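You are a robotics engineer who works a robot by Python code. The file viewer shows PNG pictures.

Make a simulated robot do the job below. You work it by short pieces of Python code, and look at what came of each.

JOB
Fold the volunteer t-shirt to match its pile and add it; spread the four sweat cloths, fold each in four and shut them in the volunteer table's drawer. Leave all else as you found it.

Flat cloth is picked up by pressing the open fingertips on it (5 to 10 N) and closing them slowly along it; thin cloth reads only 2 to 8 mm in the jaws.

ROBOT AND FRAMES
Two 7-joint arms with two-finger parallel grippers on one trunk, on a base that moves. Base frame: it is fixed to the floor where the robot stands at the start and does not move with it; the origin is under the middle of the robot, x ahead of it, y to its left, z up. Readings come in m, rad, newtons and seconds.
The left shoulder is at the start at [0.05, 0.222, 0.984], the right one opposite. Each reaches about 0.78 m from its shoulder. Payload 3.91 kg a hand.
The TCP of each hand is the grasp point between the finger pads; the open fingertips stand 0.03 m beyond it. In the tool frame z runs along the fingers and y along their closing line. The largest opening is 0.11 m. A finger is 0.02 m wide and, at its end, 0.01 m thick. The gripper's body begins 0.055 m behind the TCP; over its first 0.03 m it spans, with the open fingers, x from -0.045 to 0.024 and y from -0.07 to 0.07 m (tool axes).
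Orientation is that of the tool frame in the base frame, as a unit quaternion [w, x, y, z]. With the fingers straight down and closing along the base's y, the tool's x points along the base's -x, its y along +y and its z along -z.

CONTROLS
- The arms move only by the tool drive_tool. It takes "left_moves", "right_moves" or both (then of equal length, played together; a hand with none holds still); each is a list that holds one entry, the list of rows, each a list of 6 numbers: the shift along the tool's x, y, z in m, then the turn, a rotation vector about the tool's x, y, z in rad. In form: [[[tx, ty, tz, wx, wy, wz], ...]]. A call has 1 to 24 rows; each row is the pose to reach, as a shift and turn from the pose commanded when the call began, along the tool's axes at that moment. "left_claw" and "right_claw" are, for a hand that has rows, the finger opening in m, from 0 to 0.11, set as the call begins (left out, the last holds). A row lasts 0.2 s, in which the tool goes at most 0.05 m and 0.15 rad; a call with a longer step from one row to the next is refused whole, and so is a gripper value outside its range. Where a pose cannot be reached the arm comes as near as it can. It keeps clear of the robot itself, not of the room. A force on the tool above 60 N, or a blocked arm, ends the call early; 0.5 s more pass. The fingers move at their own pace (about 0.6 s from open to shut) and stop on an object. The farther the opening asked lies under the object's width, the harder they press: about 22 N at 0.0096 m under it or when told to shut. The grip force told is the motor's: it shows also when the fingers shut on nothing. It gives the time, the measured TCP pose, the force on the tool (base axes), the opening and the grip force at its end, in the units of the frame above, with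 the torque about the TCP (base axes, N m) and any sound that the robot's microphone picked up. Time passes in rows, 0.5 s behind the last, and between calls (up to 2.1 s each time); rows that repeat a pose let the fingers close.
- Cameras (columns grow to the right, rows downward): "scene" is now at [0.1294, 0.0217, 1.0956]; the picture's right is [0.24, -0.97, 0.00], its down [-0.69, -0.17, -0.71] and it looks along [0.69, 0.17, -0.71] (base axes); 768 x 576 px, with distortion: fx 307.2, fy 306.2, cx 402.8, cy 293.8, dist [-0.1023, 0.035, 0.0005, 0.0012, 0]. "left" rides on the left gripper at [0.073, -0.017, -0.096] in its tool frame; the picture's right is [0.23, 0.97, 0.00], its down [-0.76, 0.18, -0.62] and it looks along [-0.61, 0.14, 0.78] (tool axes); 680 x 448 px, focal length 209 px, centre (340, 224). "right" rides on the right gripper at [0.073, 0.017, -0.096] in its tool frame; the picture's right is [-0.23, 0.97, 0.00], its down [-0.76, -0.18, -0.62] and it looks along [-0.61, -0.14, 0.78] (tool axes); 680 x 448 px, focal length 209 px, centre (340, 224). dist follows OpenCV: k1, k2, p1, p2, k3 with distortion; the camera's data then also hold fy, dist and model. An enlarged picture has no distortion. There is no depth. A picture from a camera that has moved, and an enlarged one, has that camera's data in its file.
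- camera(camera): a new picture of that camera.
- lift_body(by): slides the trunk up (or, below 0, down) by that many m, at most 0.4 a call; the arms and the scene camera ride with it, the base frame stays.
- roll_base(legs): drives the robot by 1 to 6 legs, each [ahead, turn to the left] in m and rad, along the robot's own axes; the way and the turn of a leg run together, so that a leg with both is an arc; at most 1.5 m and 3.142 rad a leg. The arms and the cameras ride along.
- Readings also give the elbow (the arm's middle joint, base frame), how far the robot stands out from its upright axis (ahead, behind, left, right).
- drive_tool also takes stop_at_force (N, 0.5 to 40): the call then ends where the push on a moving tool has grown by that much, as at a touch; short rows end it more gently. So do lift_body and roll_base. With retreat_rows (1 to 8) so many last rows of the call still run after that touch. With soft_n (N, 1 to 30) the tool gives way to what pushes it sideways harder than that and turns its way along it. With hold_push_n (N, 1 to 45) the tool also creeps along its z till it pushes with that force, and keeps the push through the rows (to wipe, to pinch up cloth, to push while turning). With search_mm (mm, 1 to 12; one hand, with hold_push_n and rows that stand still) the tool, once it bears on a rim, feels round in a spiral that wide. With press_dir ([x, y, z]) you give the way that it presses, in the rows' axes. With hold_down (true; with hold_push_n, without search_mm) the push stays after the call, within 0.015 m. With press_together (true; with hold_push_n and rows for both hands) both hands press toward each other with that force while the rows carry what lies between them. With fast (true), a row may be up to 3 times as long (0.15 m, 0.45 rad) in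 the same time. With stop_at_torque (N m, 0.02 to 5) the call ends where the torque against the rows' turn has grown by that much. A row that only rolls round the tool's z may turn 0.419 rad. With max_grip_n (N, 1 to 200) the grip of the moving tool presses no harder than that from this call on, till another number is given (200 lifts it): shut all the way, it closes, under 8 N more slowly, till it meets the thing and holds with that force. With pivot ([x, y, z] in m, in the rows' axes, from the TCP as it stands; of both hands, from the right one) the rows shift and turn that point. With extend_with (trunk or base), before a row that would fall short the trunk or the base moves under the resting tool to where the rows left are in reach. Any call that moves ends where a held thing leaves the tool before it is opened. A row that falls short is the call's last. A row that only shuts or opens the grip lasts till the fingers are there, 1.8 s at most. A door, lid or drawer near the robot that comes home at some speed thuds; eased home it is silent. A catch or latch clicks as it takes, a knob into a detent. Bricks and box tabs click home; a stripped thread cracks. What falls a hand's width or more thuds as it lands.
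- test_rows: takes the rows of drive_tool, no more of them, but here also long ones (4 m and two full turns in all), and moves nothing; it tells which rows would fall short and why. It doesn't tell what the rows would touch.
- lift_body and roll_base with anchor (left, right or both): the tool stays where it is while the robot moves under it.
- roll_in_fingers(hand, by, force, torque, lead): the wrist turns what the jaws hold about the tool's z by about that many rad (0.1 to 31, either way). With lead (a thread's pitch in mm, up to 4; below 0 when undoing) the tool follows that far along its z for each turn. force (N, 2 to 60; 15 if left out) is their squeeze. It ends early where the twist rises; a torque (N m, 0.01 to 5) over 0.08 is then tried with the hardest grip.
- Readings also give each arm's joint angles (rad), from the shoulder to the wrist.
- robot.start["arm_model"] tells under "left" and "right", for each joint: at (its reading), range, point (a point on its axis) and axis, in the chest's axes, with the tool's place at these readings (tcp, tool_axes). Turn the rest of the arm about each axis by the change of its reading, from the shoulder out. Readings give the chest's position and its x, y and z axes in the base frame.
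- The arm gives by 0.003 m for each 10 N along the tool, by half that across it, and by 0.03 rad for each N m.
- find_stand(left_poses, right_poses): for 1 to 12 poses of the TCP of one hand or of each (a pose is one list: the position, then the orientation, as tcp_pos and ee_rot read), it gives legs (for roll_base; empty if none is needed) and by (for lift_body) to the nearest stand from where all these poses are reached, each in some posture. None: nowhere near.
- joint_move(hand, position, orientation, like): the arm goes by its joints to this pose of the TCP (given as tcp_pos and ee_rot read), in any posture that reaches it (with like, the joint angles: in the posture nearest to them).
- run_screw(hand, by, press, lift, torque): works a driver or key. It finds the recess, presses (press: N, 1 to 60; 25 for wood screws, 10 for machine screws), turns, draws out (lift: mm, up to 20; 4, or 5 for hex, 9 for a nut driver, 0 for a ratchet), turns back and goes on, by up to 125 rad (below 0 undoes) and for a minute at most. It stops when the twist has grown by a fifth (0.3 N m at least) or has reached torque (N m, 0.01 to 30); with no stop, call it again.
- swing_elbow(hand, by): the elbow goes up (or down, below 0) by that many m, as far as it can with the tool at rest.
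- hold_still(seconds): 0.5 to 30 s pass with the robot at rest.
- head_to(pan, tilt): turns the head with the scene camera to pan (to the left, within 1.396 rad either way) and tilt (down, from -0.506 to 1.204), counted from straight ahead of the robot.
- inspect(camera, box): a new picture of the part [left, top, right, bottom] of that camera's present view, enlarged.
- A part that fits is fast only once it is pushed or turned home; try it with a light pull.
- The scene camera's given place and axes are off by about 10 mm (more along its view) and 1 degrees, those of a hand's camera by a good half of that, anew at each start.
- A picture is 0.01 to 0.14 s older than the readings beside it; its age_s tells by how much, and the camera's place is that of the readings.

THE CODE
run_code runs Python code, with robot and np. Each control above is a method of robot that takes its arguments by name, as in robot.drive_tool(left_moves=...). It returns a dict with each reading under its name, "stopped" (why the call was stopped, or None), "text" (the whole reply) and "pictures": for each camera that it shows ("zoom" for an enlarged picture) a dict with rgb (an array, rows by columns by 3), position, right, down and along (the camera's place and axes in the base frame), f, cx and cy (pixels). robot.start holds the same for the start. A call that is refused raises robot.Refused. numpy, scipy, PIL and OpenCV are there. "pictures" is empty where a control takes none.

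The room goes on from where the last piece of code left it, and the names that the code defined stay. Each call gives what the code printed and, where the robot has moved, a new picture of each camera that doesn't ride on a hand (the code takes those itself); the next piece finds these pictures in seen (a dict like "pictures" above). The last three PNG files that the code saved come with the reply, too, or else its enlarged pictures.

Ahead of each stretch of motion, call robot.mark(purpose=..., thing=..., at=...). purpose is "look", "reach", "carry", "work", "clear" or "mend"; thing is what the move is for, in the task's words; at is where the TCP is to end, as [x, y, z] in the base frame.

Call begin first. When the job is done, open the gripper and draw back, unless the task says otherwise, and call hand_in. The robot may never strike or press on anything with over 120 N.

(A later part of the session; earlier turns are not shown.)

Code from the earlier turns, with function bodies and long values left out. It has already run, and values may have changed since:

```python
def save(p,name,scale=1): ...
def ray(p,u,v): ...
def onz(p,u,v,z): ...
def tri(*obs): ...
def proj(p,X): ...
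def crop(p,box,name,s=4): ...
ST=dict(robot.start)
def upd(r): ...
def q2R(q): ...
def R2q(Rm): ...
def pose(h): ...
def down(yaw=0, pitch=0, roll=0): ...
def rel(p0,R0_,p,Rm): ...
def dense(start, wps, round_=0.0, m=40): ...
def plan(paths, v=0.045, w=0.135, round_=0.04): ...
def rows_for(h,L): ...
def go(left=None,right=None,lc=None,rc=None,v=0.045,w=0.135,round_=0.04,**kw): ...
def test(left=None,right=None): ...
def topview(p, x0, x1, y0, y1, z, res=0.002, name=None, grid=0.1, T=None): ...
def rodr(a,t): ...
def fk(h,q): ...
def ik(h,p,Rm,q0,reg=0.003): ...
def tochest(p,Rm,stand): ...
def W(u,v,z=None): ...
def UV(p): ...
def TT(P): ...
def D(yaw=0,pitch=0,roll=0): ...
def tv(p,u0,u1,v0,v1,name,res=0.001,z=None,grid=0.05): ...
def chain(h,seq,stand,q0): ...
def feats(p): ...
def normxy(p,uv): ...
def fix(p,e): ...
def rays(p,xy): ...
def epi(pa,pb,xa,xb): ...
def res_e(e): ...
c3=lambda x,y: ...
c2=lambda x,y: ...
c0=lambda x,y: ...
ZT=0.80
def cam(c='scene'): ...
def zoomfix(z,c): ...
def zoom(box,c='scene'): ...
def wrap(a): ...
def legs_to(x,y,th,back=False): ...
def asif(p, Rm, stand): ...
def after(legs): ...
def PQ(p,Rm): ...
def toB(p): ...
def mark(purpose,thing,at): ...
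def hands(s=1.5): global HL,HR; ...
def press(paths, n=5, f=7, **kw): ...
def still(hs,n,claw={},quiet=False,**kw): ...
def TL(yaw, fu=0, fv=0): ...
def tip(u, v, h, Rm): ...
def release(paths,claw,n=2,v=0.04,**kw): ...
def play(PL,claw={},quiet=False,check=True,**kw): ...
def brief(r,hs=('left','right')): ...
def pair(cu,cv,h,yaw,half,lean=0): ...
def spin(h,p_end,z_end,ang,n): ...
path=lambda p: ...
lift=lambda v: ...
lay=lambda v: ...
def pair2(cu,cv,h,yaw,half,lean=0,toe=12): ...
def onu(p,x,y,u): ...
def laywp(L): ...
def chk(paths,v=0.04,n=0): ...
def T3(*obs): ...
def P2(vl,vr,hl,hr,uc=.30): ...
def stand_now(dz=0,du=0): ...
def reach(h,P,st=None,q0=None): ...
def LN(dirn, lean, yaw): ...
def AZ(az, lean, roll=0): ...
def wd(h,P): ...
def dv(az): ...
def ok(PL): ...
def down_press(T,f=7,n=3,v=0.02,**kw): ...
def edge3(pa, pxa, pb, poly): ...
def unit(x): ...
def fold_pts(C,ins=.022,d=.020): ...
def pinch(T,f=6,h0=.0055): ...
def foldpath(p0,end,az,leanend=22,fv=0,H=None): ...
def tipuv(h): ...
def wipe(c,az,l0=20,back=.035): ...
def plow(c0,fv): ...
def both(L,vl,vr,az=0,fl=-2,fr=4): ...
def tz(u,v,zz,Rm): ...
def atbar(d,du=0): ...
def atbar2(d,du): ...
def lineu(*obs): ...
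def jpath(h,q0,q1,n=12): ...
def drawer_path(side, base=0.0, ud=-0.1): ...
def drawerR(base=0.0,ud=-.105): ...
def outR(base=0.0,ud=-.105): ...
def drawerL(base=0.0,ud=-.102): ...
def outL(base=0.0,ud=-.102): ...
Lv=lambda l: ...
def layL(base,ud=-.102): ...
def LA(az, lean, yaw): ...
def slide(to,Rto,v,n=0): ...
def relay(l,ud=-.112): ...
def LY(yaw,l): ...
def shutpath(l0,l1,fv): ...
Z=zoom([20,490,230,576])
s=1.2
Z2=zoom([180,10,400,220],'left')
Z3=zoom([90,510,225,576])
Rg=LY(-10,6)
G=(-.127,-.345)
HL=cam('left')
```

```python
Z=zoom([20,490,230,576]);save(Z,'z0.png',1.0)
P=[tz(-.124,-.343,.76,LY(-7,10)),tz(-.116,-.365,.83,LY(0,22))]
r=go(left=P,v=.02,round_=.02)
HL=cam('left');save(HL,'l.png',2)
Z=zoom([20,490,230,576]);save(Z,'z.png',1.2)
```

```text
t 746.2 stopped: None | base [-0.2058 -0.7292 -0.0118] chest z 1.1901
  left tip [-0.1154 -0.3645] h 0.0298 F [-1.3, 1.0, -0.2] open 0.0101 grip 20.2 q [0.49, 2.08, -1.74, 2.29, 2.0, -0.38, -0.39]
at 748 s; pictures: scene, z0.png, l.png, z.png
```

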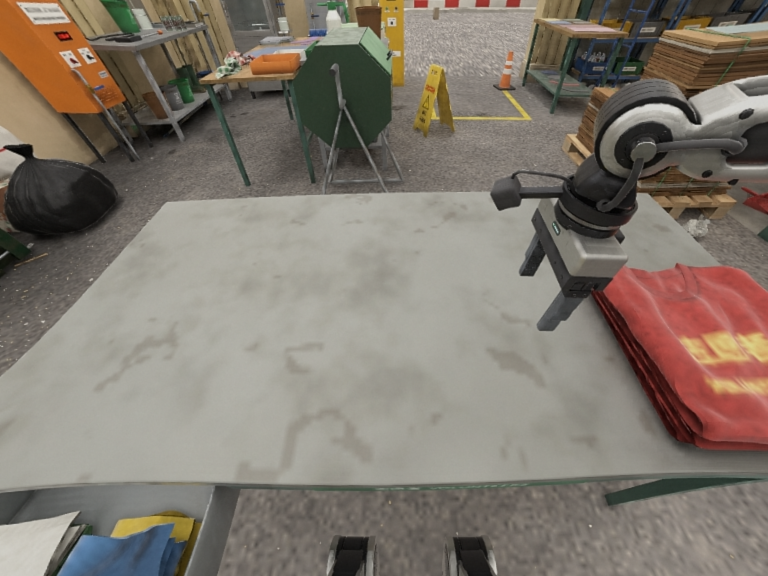

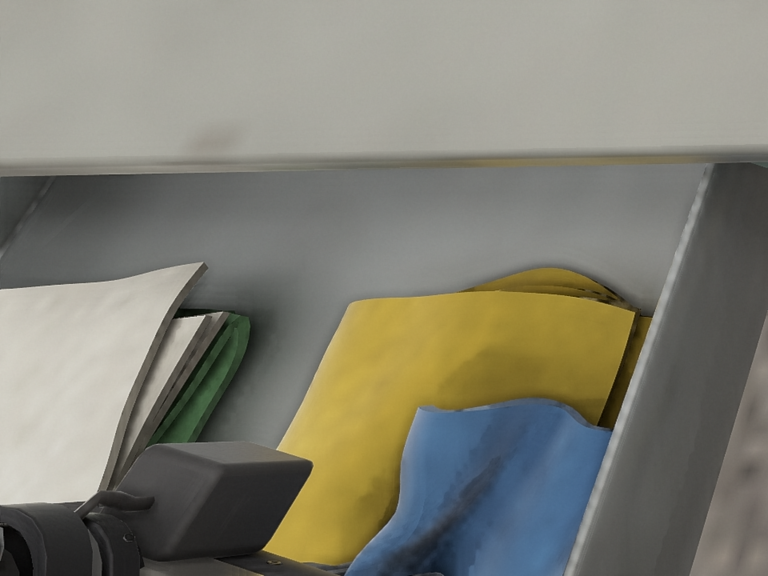

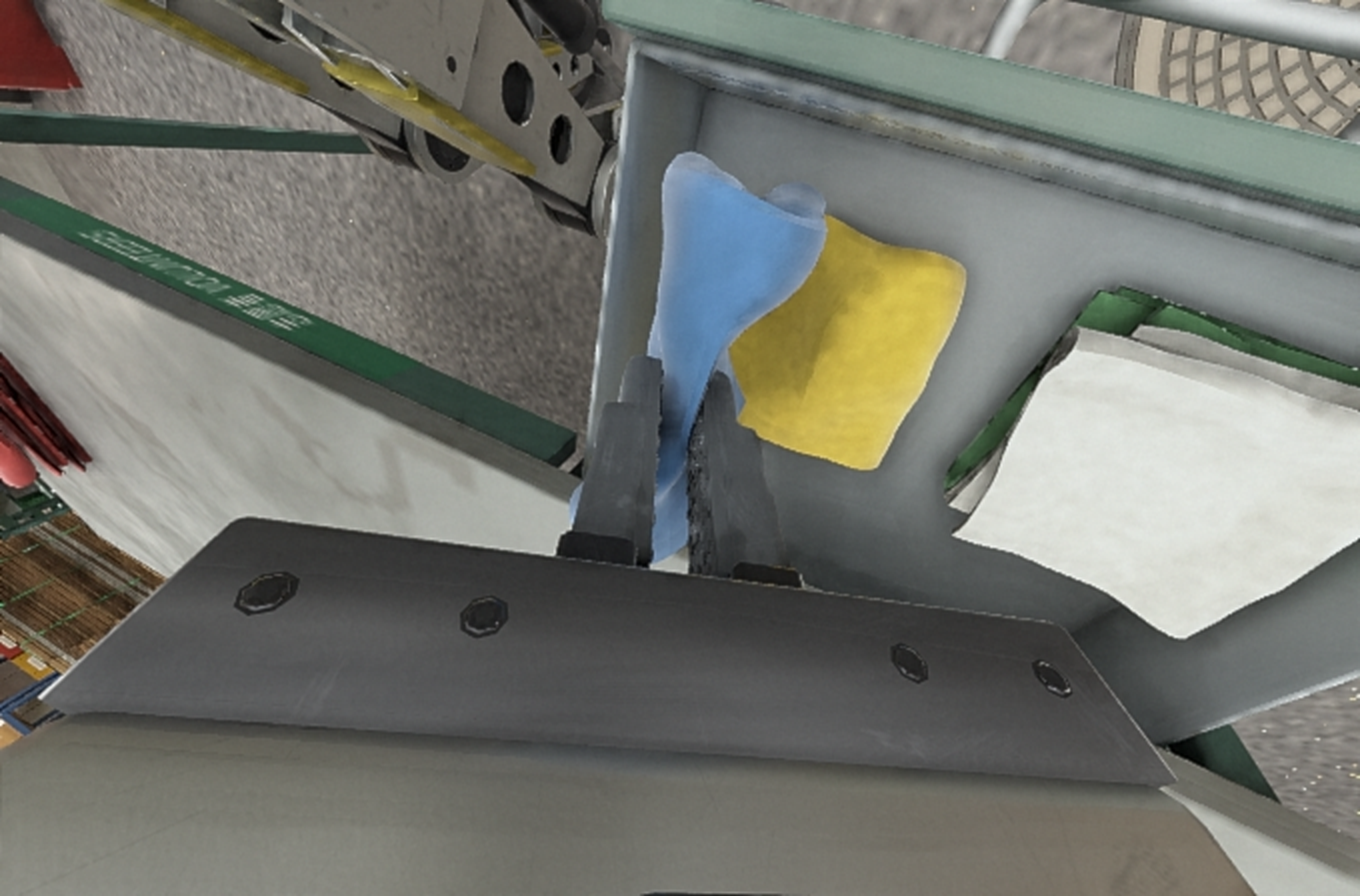

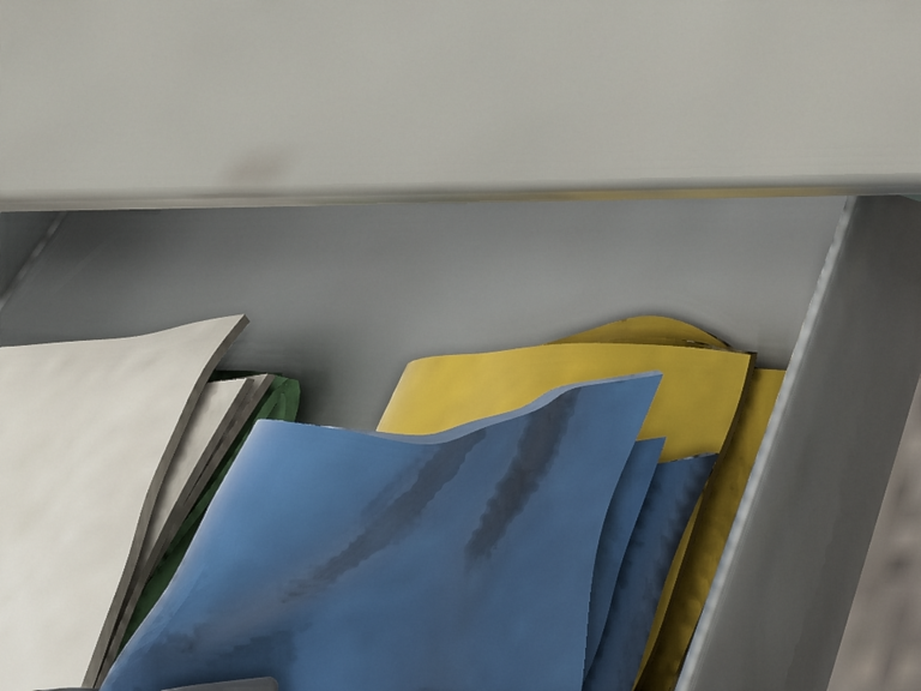

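```python
Z2=zoom([260,60,460,290],'left');save(Z2,'z2.png',1.8)
s=1.2
t=np.r_[tipuv('left'),0.0298]
for n,a in [('top',(660,373)),('2nd',(665,438)),('bottom',(718,455)),('fold',(258,421))]:
    print(n,[(np.r_[UV(onz(Z,a[0]/s,a[1]/s,z)),z-ZT]-t).round(3).tolist() for z in ((.71,.73,.75) if n!='fold' else (.80,.82,.84))])
print(T3((Z,718/s,455/s),(HL,738/2,420/2)))
HR=cam('right');save(HR,'r.png',1.2)
```

```text
top [[0.073, 0.002, -0.12], [0.072, -0.011, -0.1], [0.071, -0.024, -0.08]]
2nd [[0.056, -0.009, -0.12], [0.055, -0.022, -0.1], [0.055, -0.034, -0.08]]
bottom [[0.051, -0.029, -0.12], [0.051, -0.041, -0.1], [0.051, -0.053, -0.08]]
fold [[0.06, 0.056, -0.03], [0.059, 0.038, -0.01], [0.059, 0.021, 0.01]]
(array([-0.0495, -0.3649, -0.1084]), array([0.0215, 0.0215]))
at 748 s; pictures: z2.png, r.png
```

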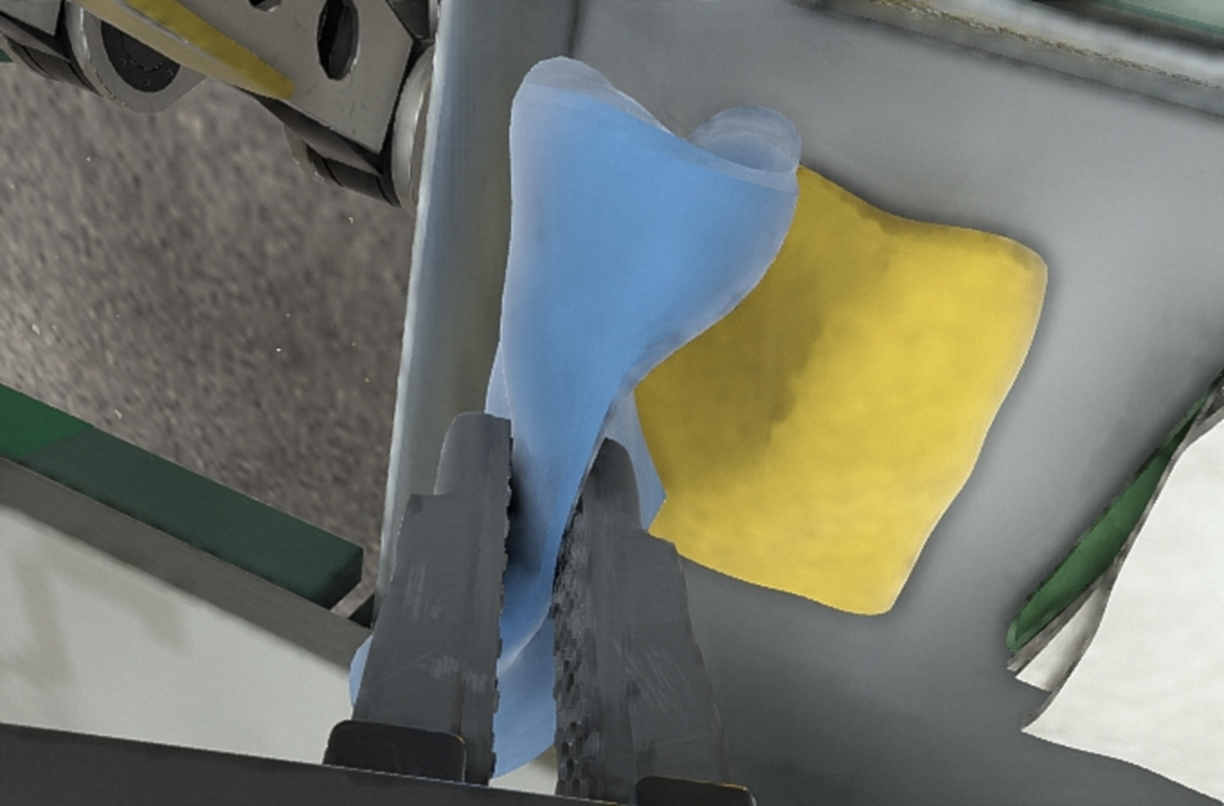

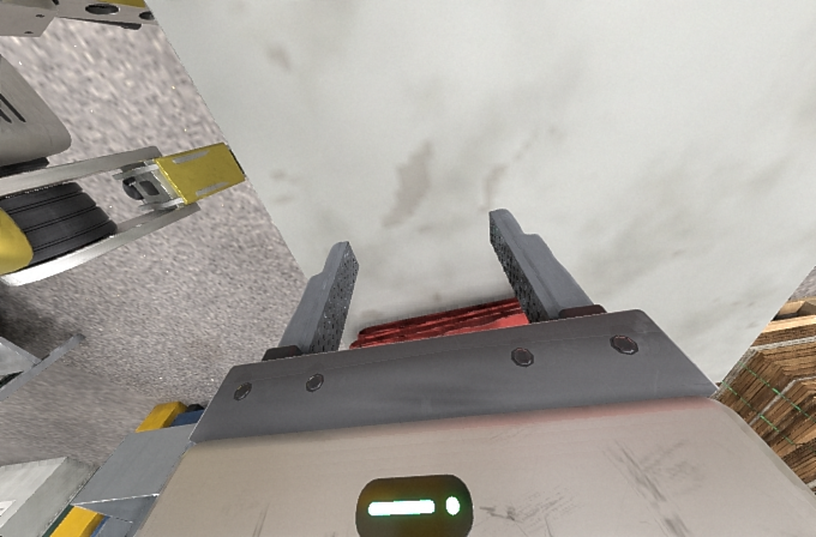

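```python
for z in (.72,.73): print(z,'bottom near',UV(onz(HL,805/2,192/2,z)).round(3),'top near',UV(onz(HL,690/2,160/2,z)).round(3),'bottom hem',UV(onz(HL,742/2,405/2,z)).round(3))
print('yellow',[UV(onz(HL,x/2,y/2,.697)).round(3).tolist() for x,y in [(962,262),(872,468),(830,216)]])
ud=-.104
P=[tz(ud,-.378,.812,Lv(25)),tz(ud,-.376,.792,Lv(26)),tz(ud,-.338,.782,Lv(26)),tz(ud,-.305,.762,Lv(24)),tz(ud,-.283,.741,Lv(22)),tz(ud,-.274,.726,Lv(20))]
print(chk({'left':P},v=.017))
r=go(left=P,v=.017,round_=.01)
HL=cam('left');save(HL,'l.png',2)
Z=zoom([20,490,230,576]);save(Z,'z.png',1.2)
tv(HL,-.24,.02,-.48,-.12,'a.png',res=0.0004,z=.71);
```

```text
0.72 bottom near [-0.174 -0.36 ] top near [-0.173 -0.418] bottom hem [-0.058 -0.351]
0.73 bottom near [-0.175 -0.359] top near [-0.173 -0.414] bottom hem [-0.064 -0.35 ]
yellow [[-0.165, -0.278], [-0.039, -0.257], [-0.167, -0.346]]
ok 10
t 750.6 stopped: None | base [-0.2058 -0.7292 -0.0118] chest z 1.1902
  left tip [-0.1036 -0.2747] h -0.0738 F [-0.1, 0.2, 4.0] open 0.0101 grip 19.7 q [0.76, 1.75, -2.05, 1.74, 2.41, -0.44, -0.86]
at 751 s; pictures: scene, l.png, z.png, a.png
```

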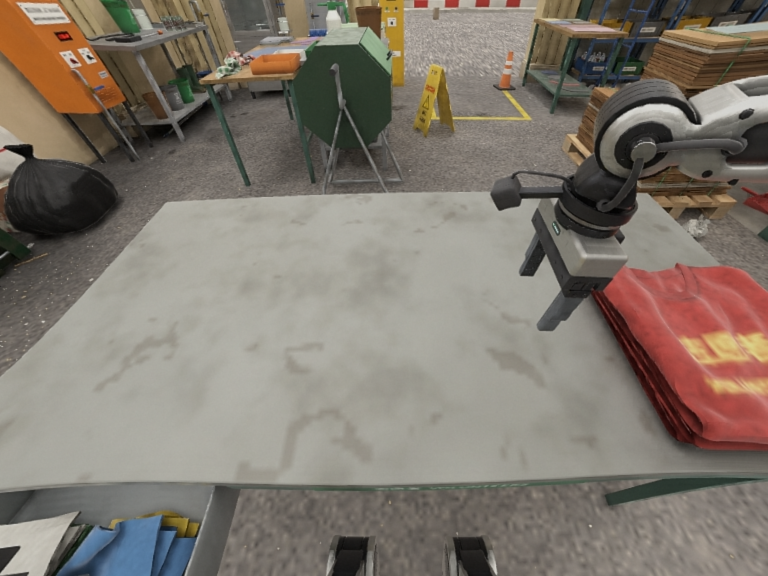

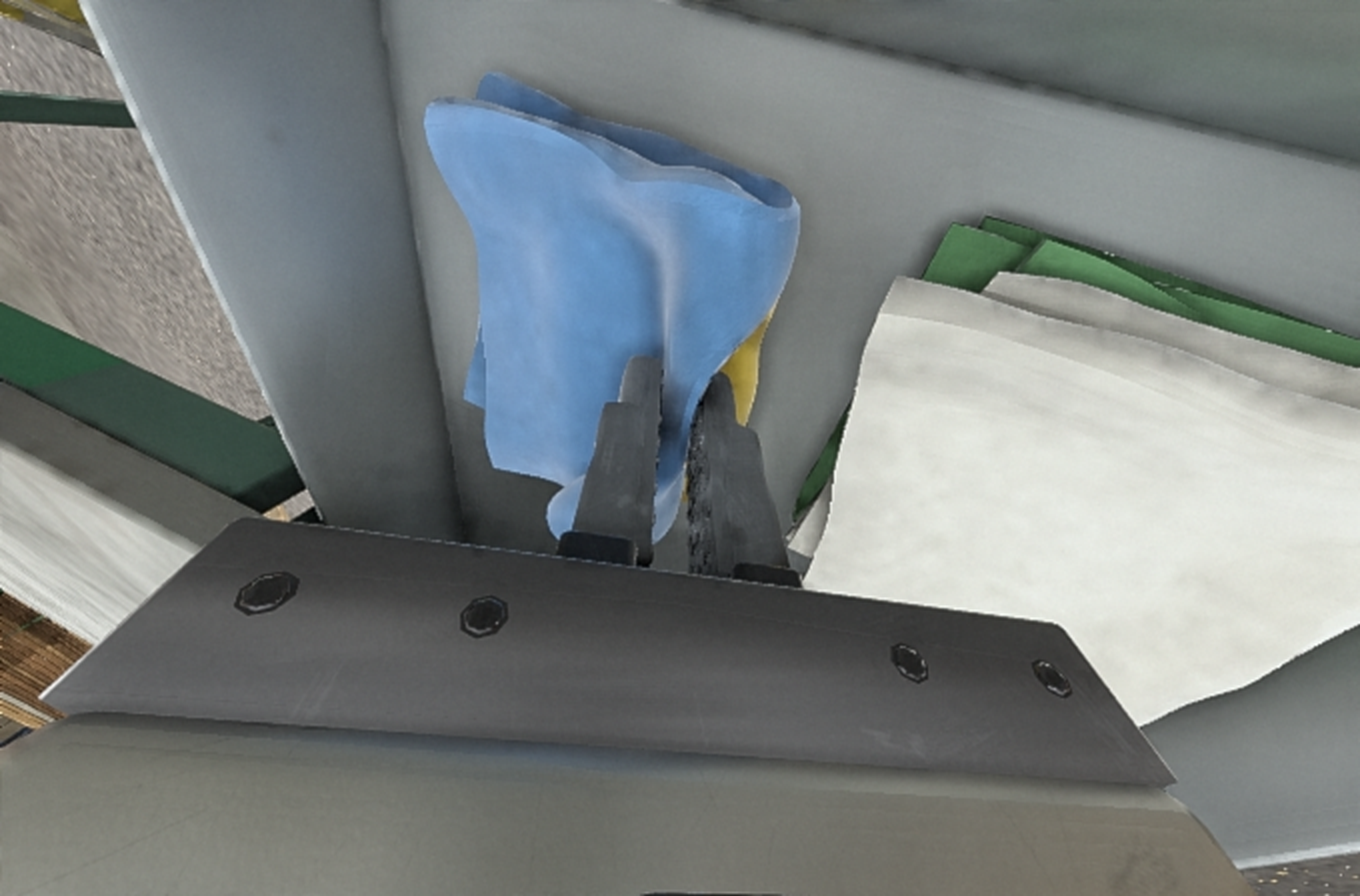

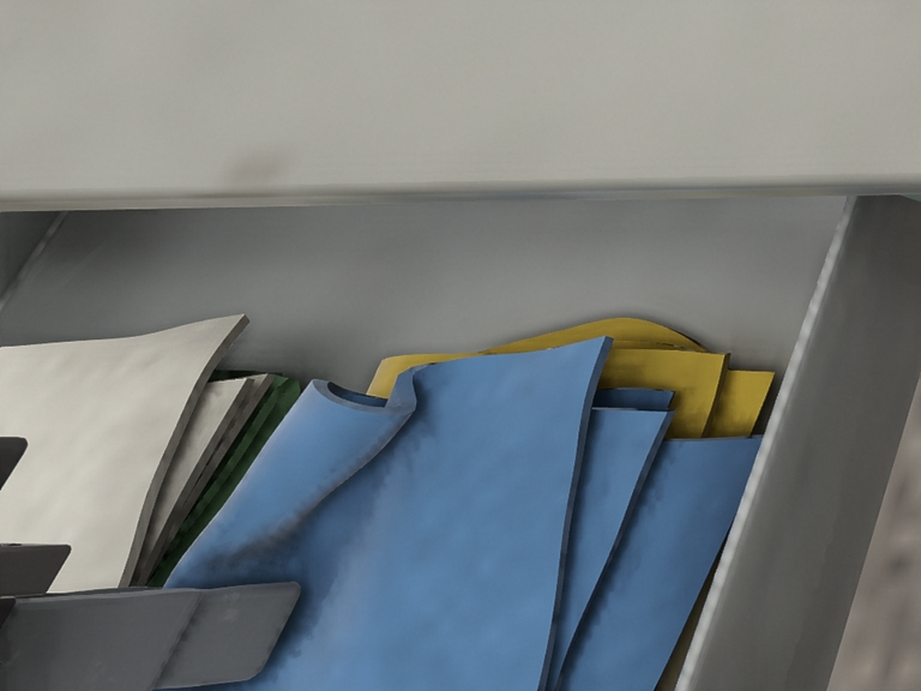

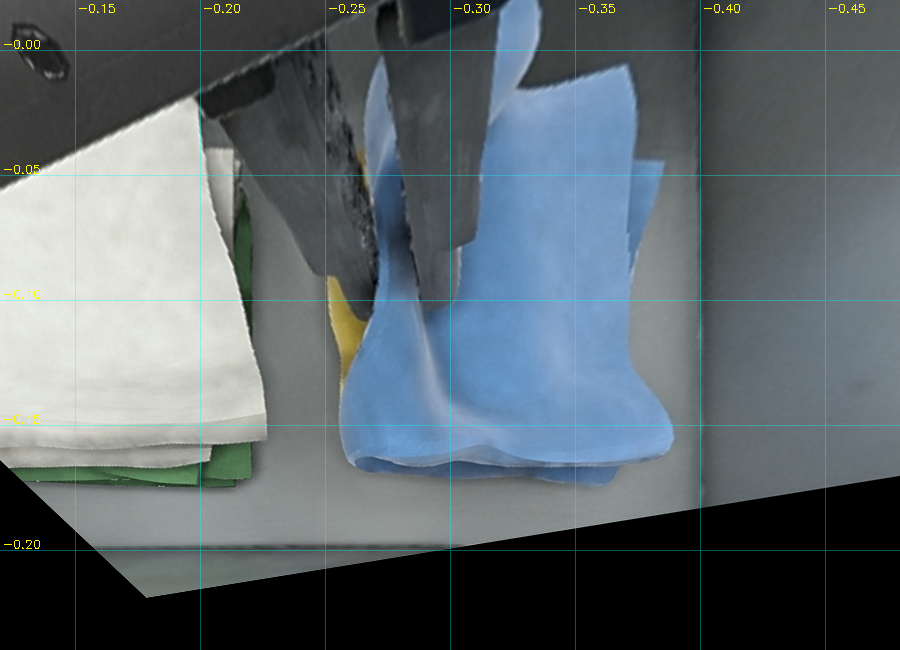

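```python
up=[tz(-.104,-.292,.76,LY(2,22)),tz(-.10,-.335,.815,LY(10,24)),tz(-.094,-.358,.83,LY(15,24))]
dn=[tz(-.094,-.357,.80,LY(15,25)),tz(-.096,-.335,.783,LY(12,25)),tz(-.103,-.305,.762,LY(6,24)),tz(-.109,-.284,.741,LY(0,22)),tz(-.111,-.276,.726,LY(-3,20))]
print(chk({'left':up+dn},v=.02))
mark('mend','blue sweat cloth',dn[-1][0])
r=go(left=up,v=.025,round_=.015)
r=go(left=dn,v=.016,round_=.01)
HL=cam('left');save(HL,'l.png',2)
Z=zoom([20,490,230,576]);save(Z,'z.png',1.2)
tv(HL,-.24,.02,-.48,-.12,'a.png',res=0.0004,z=.71);
```

```text
ok 14
t 752.4 stopped: None | base [-0.2058 -0.7291 -0.0118] chest z 1.1901
  left tip [-0.0932 -0.3579] h 0.0294 F [-0.7, 0.9, 2.2] open 0.0101 grip 19.8 q [0.55, 2.08, -1.78, 2.25, 2.23, -0.34, -0.38]
t 755.3 stopped: None | base [-0.2057 -0.7292 -0.0118] chest z 1.1902
  left tip [-0.1112 -0.2759] h -0.0742 F [0.9, 0.4, 3.0] open 0.0101 grip 20.1 q [0.81, 1.76, -2.1, 1.76, 2.34, -0.43, -0.86]
at 756 s; pictures: scene, l.png, z.png, a.png
```

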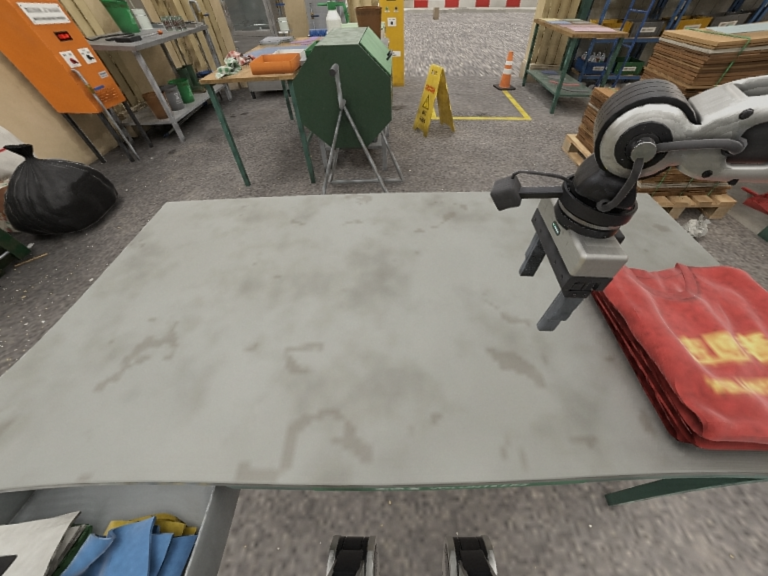

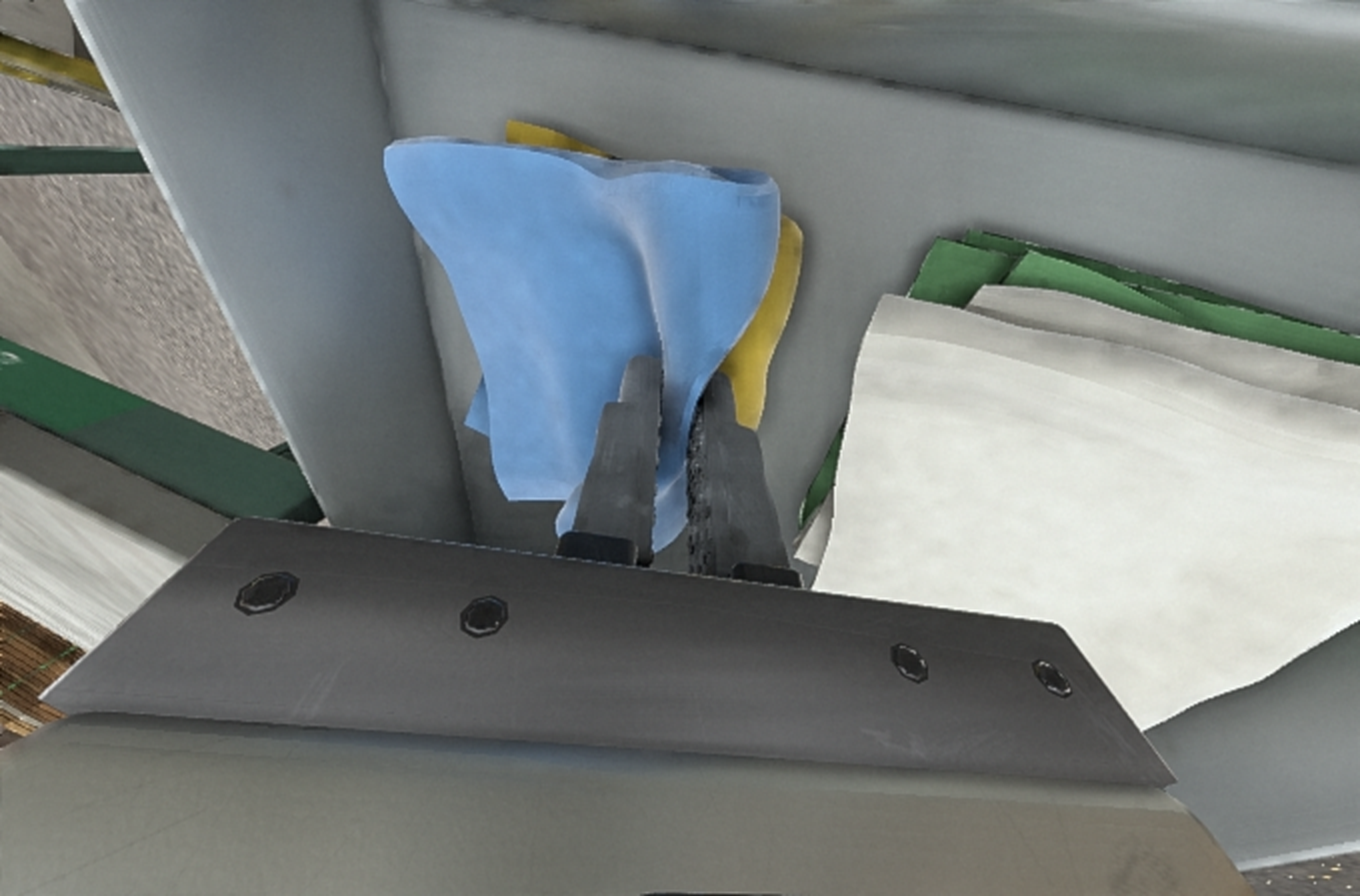

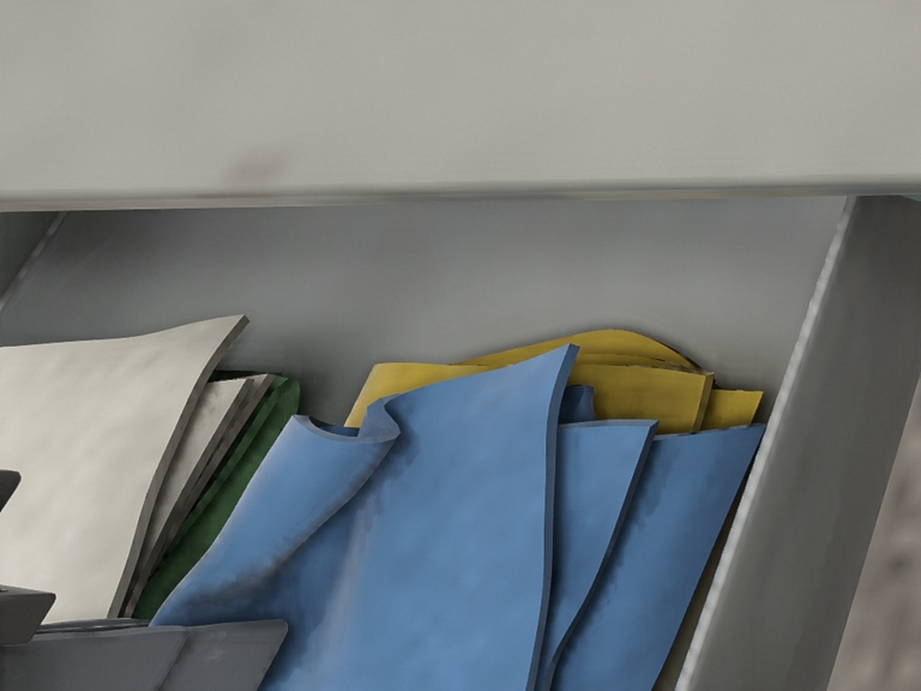

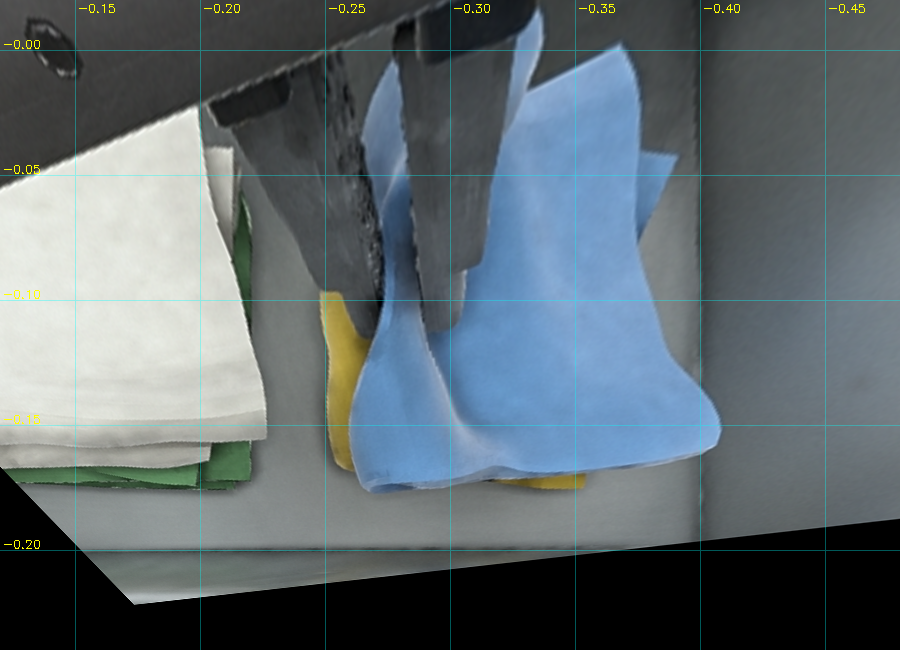

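```python
def follow(h,A,q=None):
    PL=plan({h:A},v=.015,w=.05,round_=.02)[h]
    q=np.array(ST[h+'_joint angles']) if q is None else q;Q=[q];E=[]
    for X in PL:
        o=reach(h,X,q0=q);q=o[0];Q.append(q);E.append(o[1])
    Q=np.array(Q)
    return 'err %.3f step %.2f'%(max(E),np.abs(np.diff(Q,axis=0)).max()),Q[-1].round(2).tolist(),jpath(h,Q[-1],Q[-1],1)[0][5:]
AZ=25
u0,v0,h0=.27,-.50,.15
outp=[tz(-.108,-.295,.765,Lv(22)),tz(-.108,-.31,.85,Lv(20)),tip(-.09,-.30,.135,Lv(16)),tip(.08,-.37,.15,TL(AZ*.5,0,-6)),tip(u0,v0,h0,TL(AZ,0,0))]
print([round(float(wd('left',p)),3) for p in outp],chk({'left':outp}),follow('left',outp))
for az in (0,25,45):
  for yaw in (-180,180):
    Rw=LA(az,70,yaw+az)
    c=np.array([u0,v0])-0.125*dv(az)
    mid=LA(az,35,(-90+(-180+az))/2) if yaw<0 else LA(az,35,45+az/2)
    A=[tip(.16,-.75,.14,mid),tip(c[0],c[1],.085,Rw),tip(u0,v0,.075,Rw)]
    if yaw>0: continue
    print(az,yaw,chk({'right':A})[:150],follow('right',A))
```

```text
[0.372, 0.307, 0.279, 0.284, 0.424] ok 16 ('err 0.000 step 0.11', [-1.01, 2.53, 0.66, 1.67, 2.04, -1.03, 1.15], ('elbow', [0.07, -0.35], 1.31))
0 -180 right hand would fall short: row 13, 14, 15, 16, 17, 18 (row 13: joint 2, 5 at its end (1 is at the shoulder); short by 0.003 m and 0.017 rad; no clea ('err 0.052 step 0.10', [1.29, -0.36, -2.0, 1.28, -2.82, 1.37, 1.97], ('elbow', [0.1, -0.83], 1.11))
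25 -180 right hand would fall short: row 12, 13, 14, 15 (row 12: joint 2, 5 at its end (1 is at the shoulder); short by 0.024 m and 0.105 rad; another posture ('err 0.016 step 0.22', [1.45, -0.36, -2.18, 1.34, -2.82, 1.08, 2.0], ('elbow', [0.11, -0.83], 1.15))
45 -180 right hand would fall short: row 8, 9, 10, 11, 12, 13, 14 (row 8: joint 5 at its end (1 is at the shoulder); short by 0.009 m and 0.035 rad; another p ('err 0.008 step 0.58', [0.17, -0.36, -0.6, 1.34, -2.82, 0.48, -0.51], ('elbow', [-0.09, -0.84], 0.92))
at 756 s; pictures: scene
```

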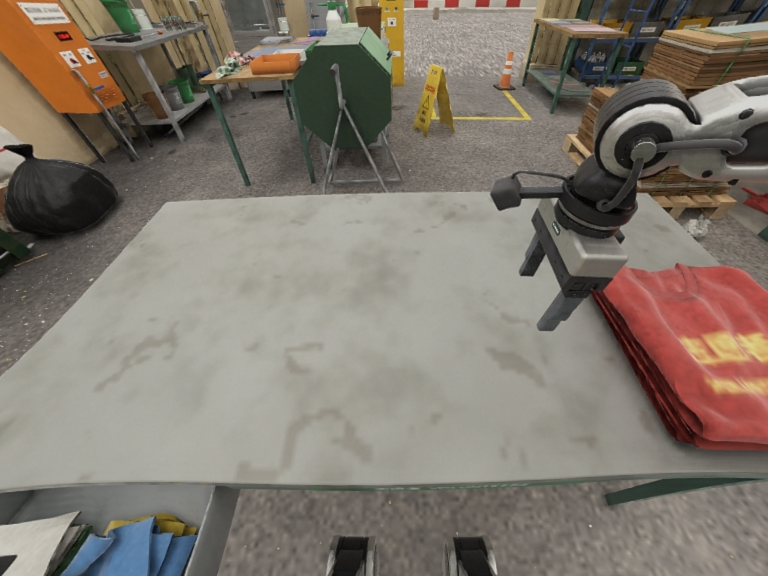

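```python
u0,v0,h0=.17,-.53,.15
for az in (60,75,90):
    Rw=LA(az,70,az-180)
    c=np.array([u0,v0])-0.13*dv(az); sw=dv(az-90)
    e=np.array([u0,v0])+0.15*sw
    A=[tip(c[0],c[1],.09,Rw),tip(u0,v0,.075,Rw),tip(e[0],e[1],.04,Rw)]
    print(az,chk({'right':A})[:150],follow('right',A))
    o=reach('left',tip(u0,v0,h0,TL(az,0,0)),q0=np.array([1.4,.9,-1.8,1.9,1.35,-1.3,2.4]));print('   left',np.round(o[0],2),o[1:])
```

```text
60 ok 16 ('err 0.000 step 0.25', [0.55, 0.2, -1.02, 1.37, -2.09, 0.35, -0.52], ('elbow', [0.0, -1.0], 0.94))
   left [ 1.6   0.97 -1.68  2.11  1.54 -1.49  2.2 ] (np.float64(1.587298129574789e-05), np.float64(6.47850914894425e-05))
75 ok 16 ('err 0.000 step 0.09', [1.27, 0.04, -2.16, 0.99, -2.29, -0.41, 0.63], ('elbow', [0.12, -0.95], 1.09))
   left [ 1.6   0.97 -1.68  2.11  1.54 -1.49  2.46] (np.float64(1.606856031325886e-05), np.float64(2.562514849169463e-05))
90 right hand would fall short: row 16 (row 16: the arm is stretched; short by 0.008 m and 0.0 rad; the last pose is in reach with the trunk moved by -0. ('err 0.003 step 0.32', [1.01, -0.32, -1.12, 0.15, -0.85, 0.98, -1.87], ('elbow', [0.08, -0.84], 1.05))
   left [ 1.6   0.97 -1.67  2.11  1.54 -1.49  2.72] (np.float64(2.0560170056902967e-05), np.float64(9.162016550164367e-05))
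at 756 s; pictures: scene
```

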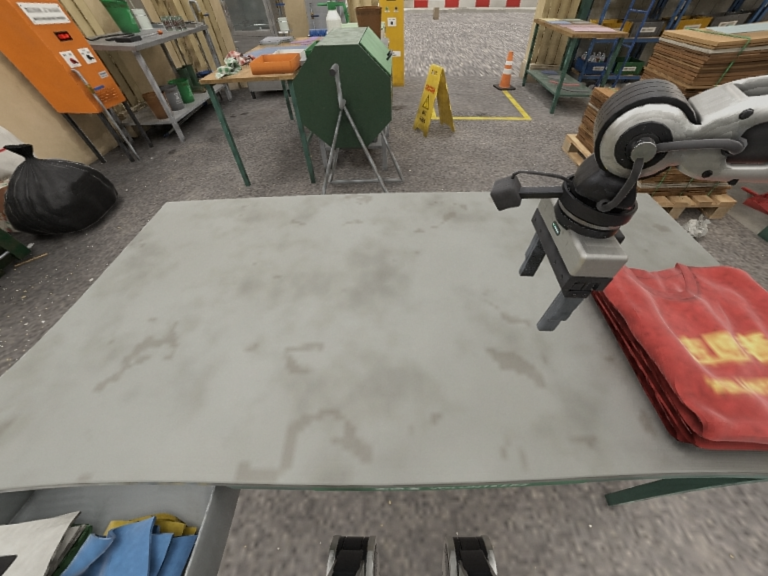

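```python
outp=[tz(-.108,-.292,.765,Lv(22)),tz(-.108,-.30,.85,Lv(20)),tip(-.095,-.27,.14,Lv(18))]
print(chk({'left':outp}))
mark('mend','blue sweat cloth',tip(.19,-.47,.14,TL(0,0,8))[0])
r=go(left=outp,v=.03,round_=.03)
q0=np.array(ST['left_joint angles'])
Pst=tip(.19,-.45,.15,TL(0,0,6))
o=reach('left',Pst,q0=np.array([1.4,1.15,-1.6,2.05,1.45,-1.45,1.0]));print(np.round(o[0],2),o[1:])
for x in jpath('left',q0,o[0],8): print(x)
print(chk({'left':[tip(.06,-.33,.15,Lv(8)),Pst]}),follow('left',[tip(.06,-.33,.15,Lv(8)),Pst]))
HL=cam('left');save(HL,'l.png',2)
tv(HL,-.26,.02,-.48,-.04,'a.png',res=0.0005,z=.697);
```

```text
ok 6
t 757.9 stopped: None | base [-0.2058 -0.7292 -0.0118] chest z 1.1886
  left tip [-0.0945 -0.2697] h 0.1398 F [-0.4, 0.6, 1.3] open 0.0101 grip 19.5 q [0.68, 2.4, -1.5, 2.14, 2.26, -0.93, -0.61]
[ 1.51  1.1  -1.57  2.02  1.46 -1.62  0.93] (np.float64(6.725198200298167e-06), np.float64(5.0032633809521825e-05))
([-0.093, -0.268], 0.14, 0.199, 'lean', 18, 'elbow', [-0.28, -0.29], 1.35)
([-0.066, -0.299], 0.114, 0.164, 'lean', 24, 'elbow', [-0.27, -0.26], 1.3)
([-0.034, -0.328], 0.096, 0.143, 'lean', 26, 'elbow', [-0.24, -0.23], 1.26)
([0.003, -0.353], 0.087, 0.136, 'lean', 26, 'elbow', [-0.2, -0.21], 1.22)
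([0.045, -0.376], 0.086, 0.143, 'lean', 22, 'elbow', [-0.15, -0.21], 1.19)
([0.091, -0.399], 0.095, 0.163, 'lean', 16, 'elbow', [-0.1, -0.21], 1.17)
([0.141, -0.423], 0.116, 0.197, 'lean', 8, 'elbow', [-0.05, -0.23], 1.17)
([0.19, -0.45], 0.15, 0.227, 'lean', 6, 'elbow', [0.0, -0.25], 1.18)
ok 9 ('err 0.000 step 0.14', [-0.73, 2.46, 0.37, 2.02, 1.92, -0.93, 0.85], ('elbow', [0.02, -0.33], 1.35))
at 759 s; pictures: scene, l.png, a.png
```

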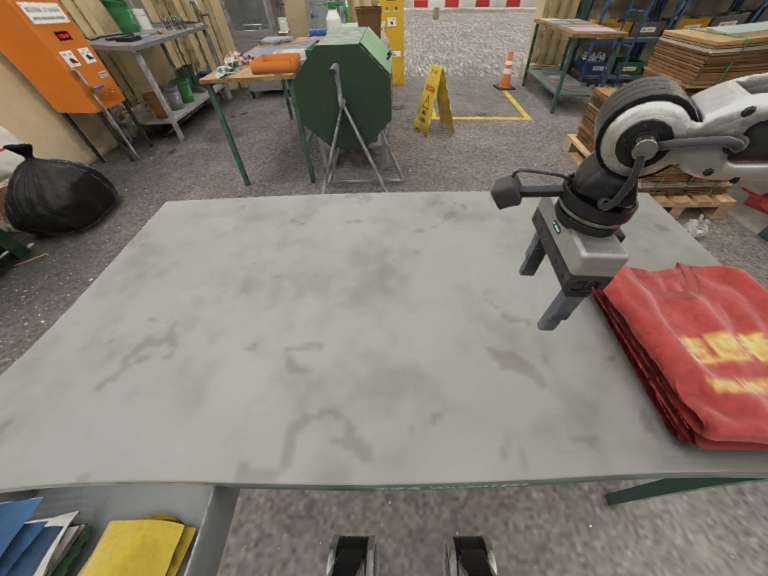

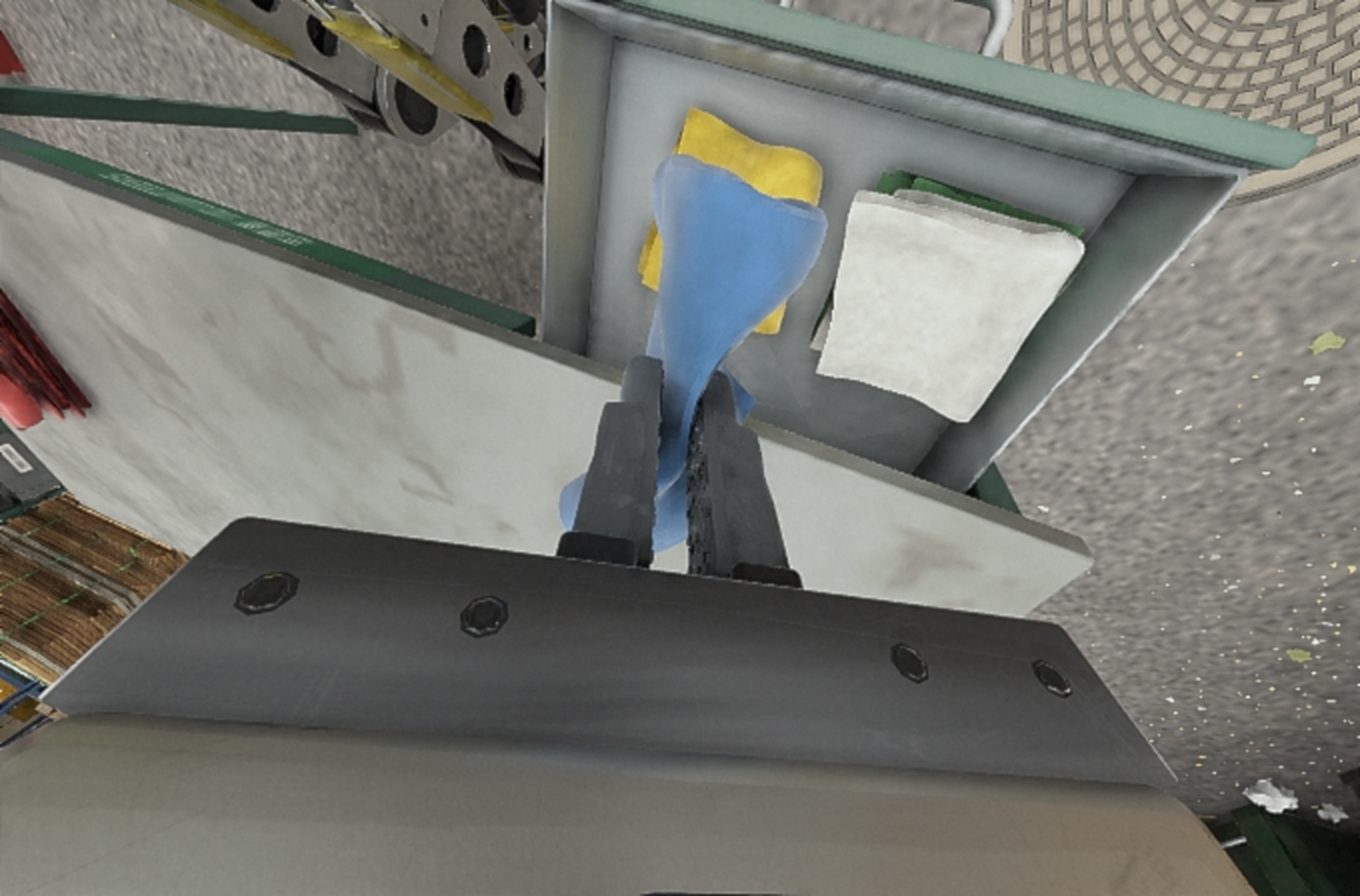

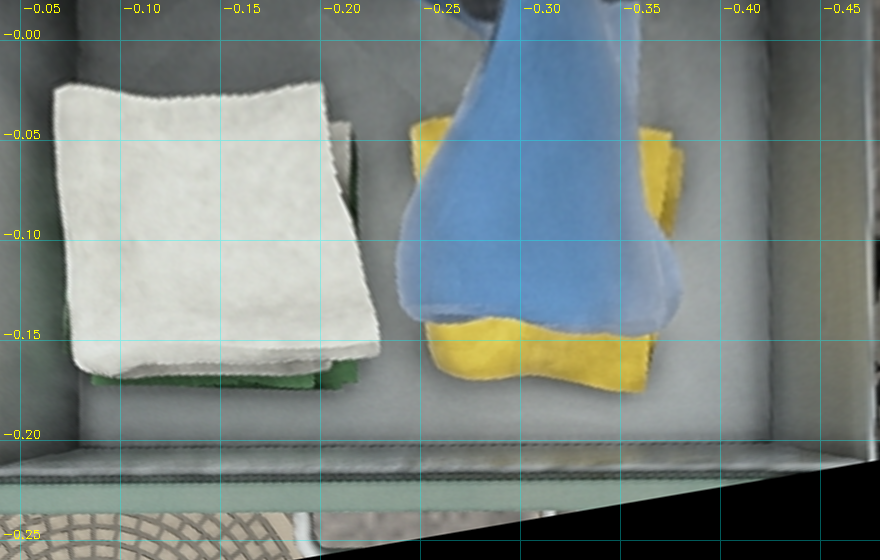

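```python
Pst=tip(.19,-.42,.205,TL(0,0,0))
o=reach('left',Pst,q0=np.array([1.3,1.35,-1.35,2.05,1.55,-1.6,0.9]));print(np.round(o[0],2),o[1:])
J=jpath('left',q0,o[0],8)
for x in J: print(x)
qq=Pst[1].as_quat();ori=[float(qq[3]),float(qq[0]),float(qq[1]),float(qq[2])]
if min(x[1] for x in J)>0.108:
    r=upd(robot.joint_move(hand='left',position=[float(x) for x in Pst[0]],orientation=ori,like=[float(x) for x in o[0]]));brief(r,('left',))
    Z=zoom([120,220,300,400]);save(Z,'z.png',1.2)
    Z2=zoom([250,50,440,290],'left');save(Z2,'z2.png',1.2)
```

```text
[ 1.43  1.21 -1.28  1.98  1.59 -1.74  0.77] (np.float64(1.1047631541995575e-05), np.float64(7.104264135737349e-05))
([-0.093, -0.268], 0.14, 0.199, 'lean', 18, 'elbow', [-0.28, -0.29], 1.35)
([-0.06, -0.293], 0.124, 0.175, 'lean', 23, 'elbow', [-0.27, -0.26], 1.31)
([-0.025, -0.316], 0.115, 0.164, 'lean', 25, 'elbow', [-0.24, -0.23], 1.27)
([0.015, -0.336], 0.115, 0.165, 'lean', 24, 'elbow', [-0.21, -0.22], 1.23)
([0.057, -0.355], 0.122, 0.179, 'lean', 21, 'elbow', [-0.17, -0.21], 1.2)
([0.102, -0.374], 0.139, 0.205, 'lean', 16, 'elbow', [-0.12, -0.21], 1.18)
([0.148, -0.396], 0.167, 0.243, 'lean', 9, 'elbow', [-0.08, -0.22], 1.18)
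([0.19, -0.42], 0.205, 0.29, 'lean', 0, 'elbow', [-0.03, -0.24], 1.18)
t 762.2 stopped: None | base [-0.2058 -0.7291 -0.0118] chest z 1.1888
  left tip [ 0.1898 -0.4201] h 0.2054 F [-0.3, 2.5, 1.1] open 0.0101 grip 19.2 q [1.41, 1.21, -1.25, 1.97, 1.58, -1.74, 0.76]
at 763 s; pictures: scene, z.png, z2.png
```

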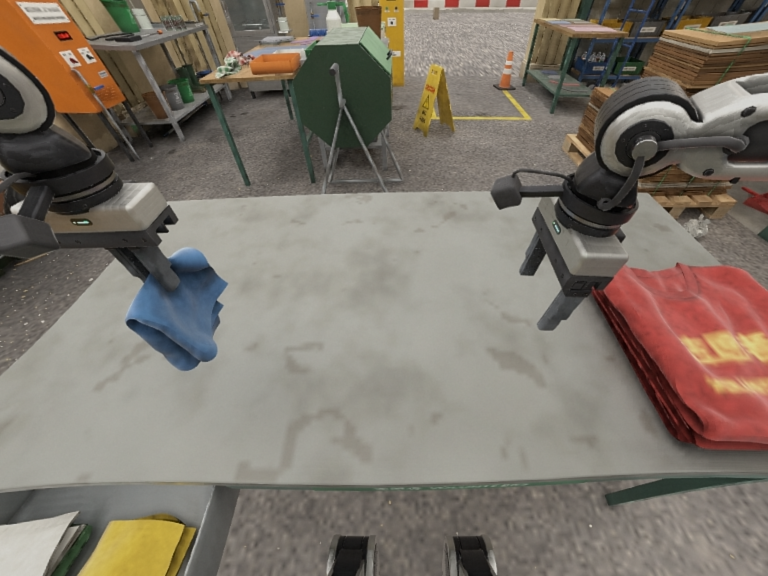

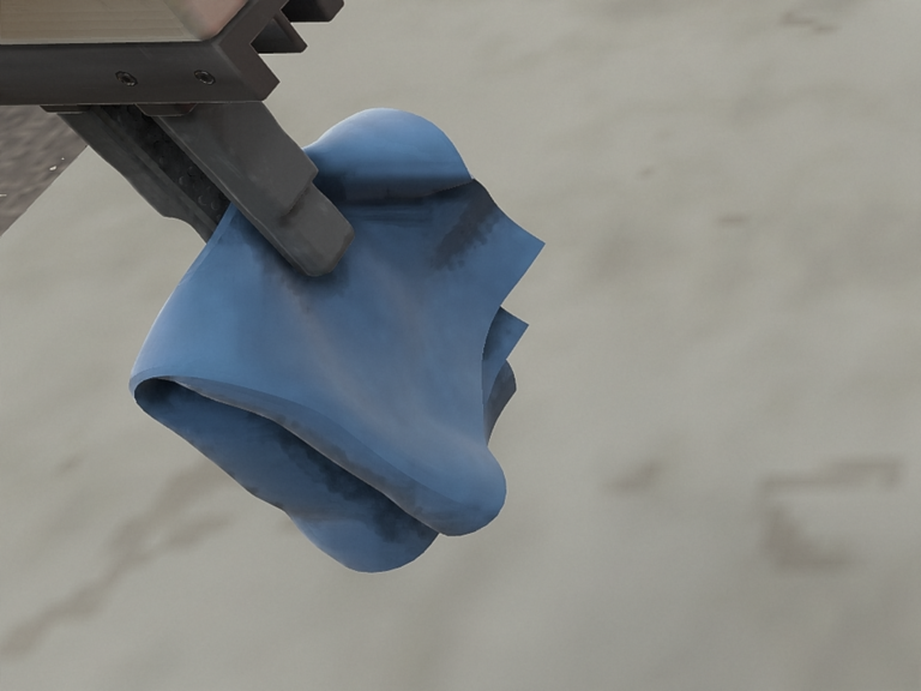

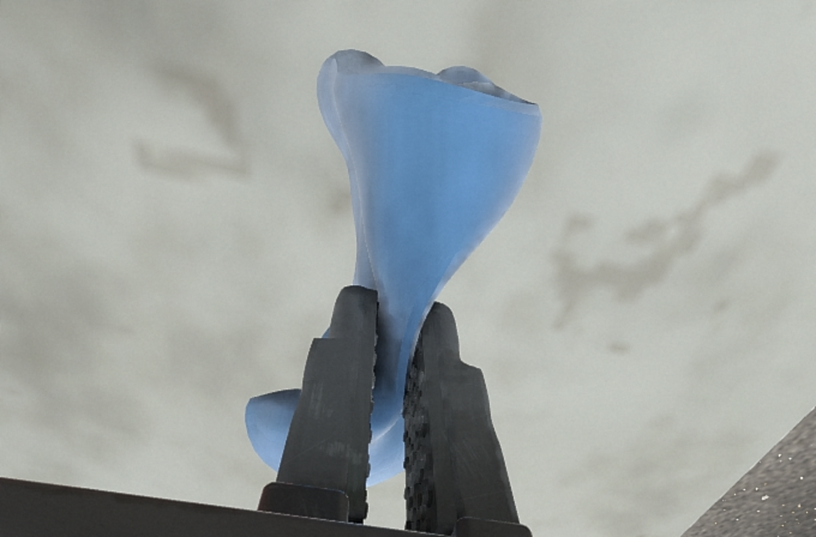

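```python
P=[tip(.18,-.585,.15,Lv(14)),tip(.18,-.605,.108,Lv(20)),tip(.18,-.562,.087,Lv(24)),tip(.18,-.525,.056,Lv(27)),tip(.18,-.492,.024,Lv(30))]
print(chk({'left':P},v=.025))
mark('mend','blue sweat cloth',P[-1][0])
r=go(left=P,v=.025,round_=.015)
HL=cam('left');save(HL,'l.png',1.5)
Z=zoom([230,300,370,420]);save(Z,'z.png',1.3)
tv(Z,.08,.30,-.66,-.44,'a.png',res=0.0003,z=ZT+.012,grid=.025);
```

```text
ok 14
t 766.6 stopped: None | base [-0.2057 -0.7292 -0.0118] chest z 1.1892
  left tip [ 0.1798 -0.4913] h 0.0240 F [-0.6, -1.2, 3.0] open 0.0097 grip 19.6 q [0.86, 1.2, -1.28, 1.78, 1.74, -1.0, 0.39]
at 767 s; pictures: scene, l.png, z.png, a.png
```

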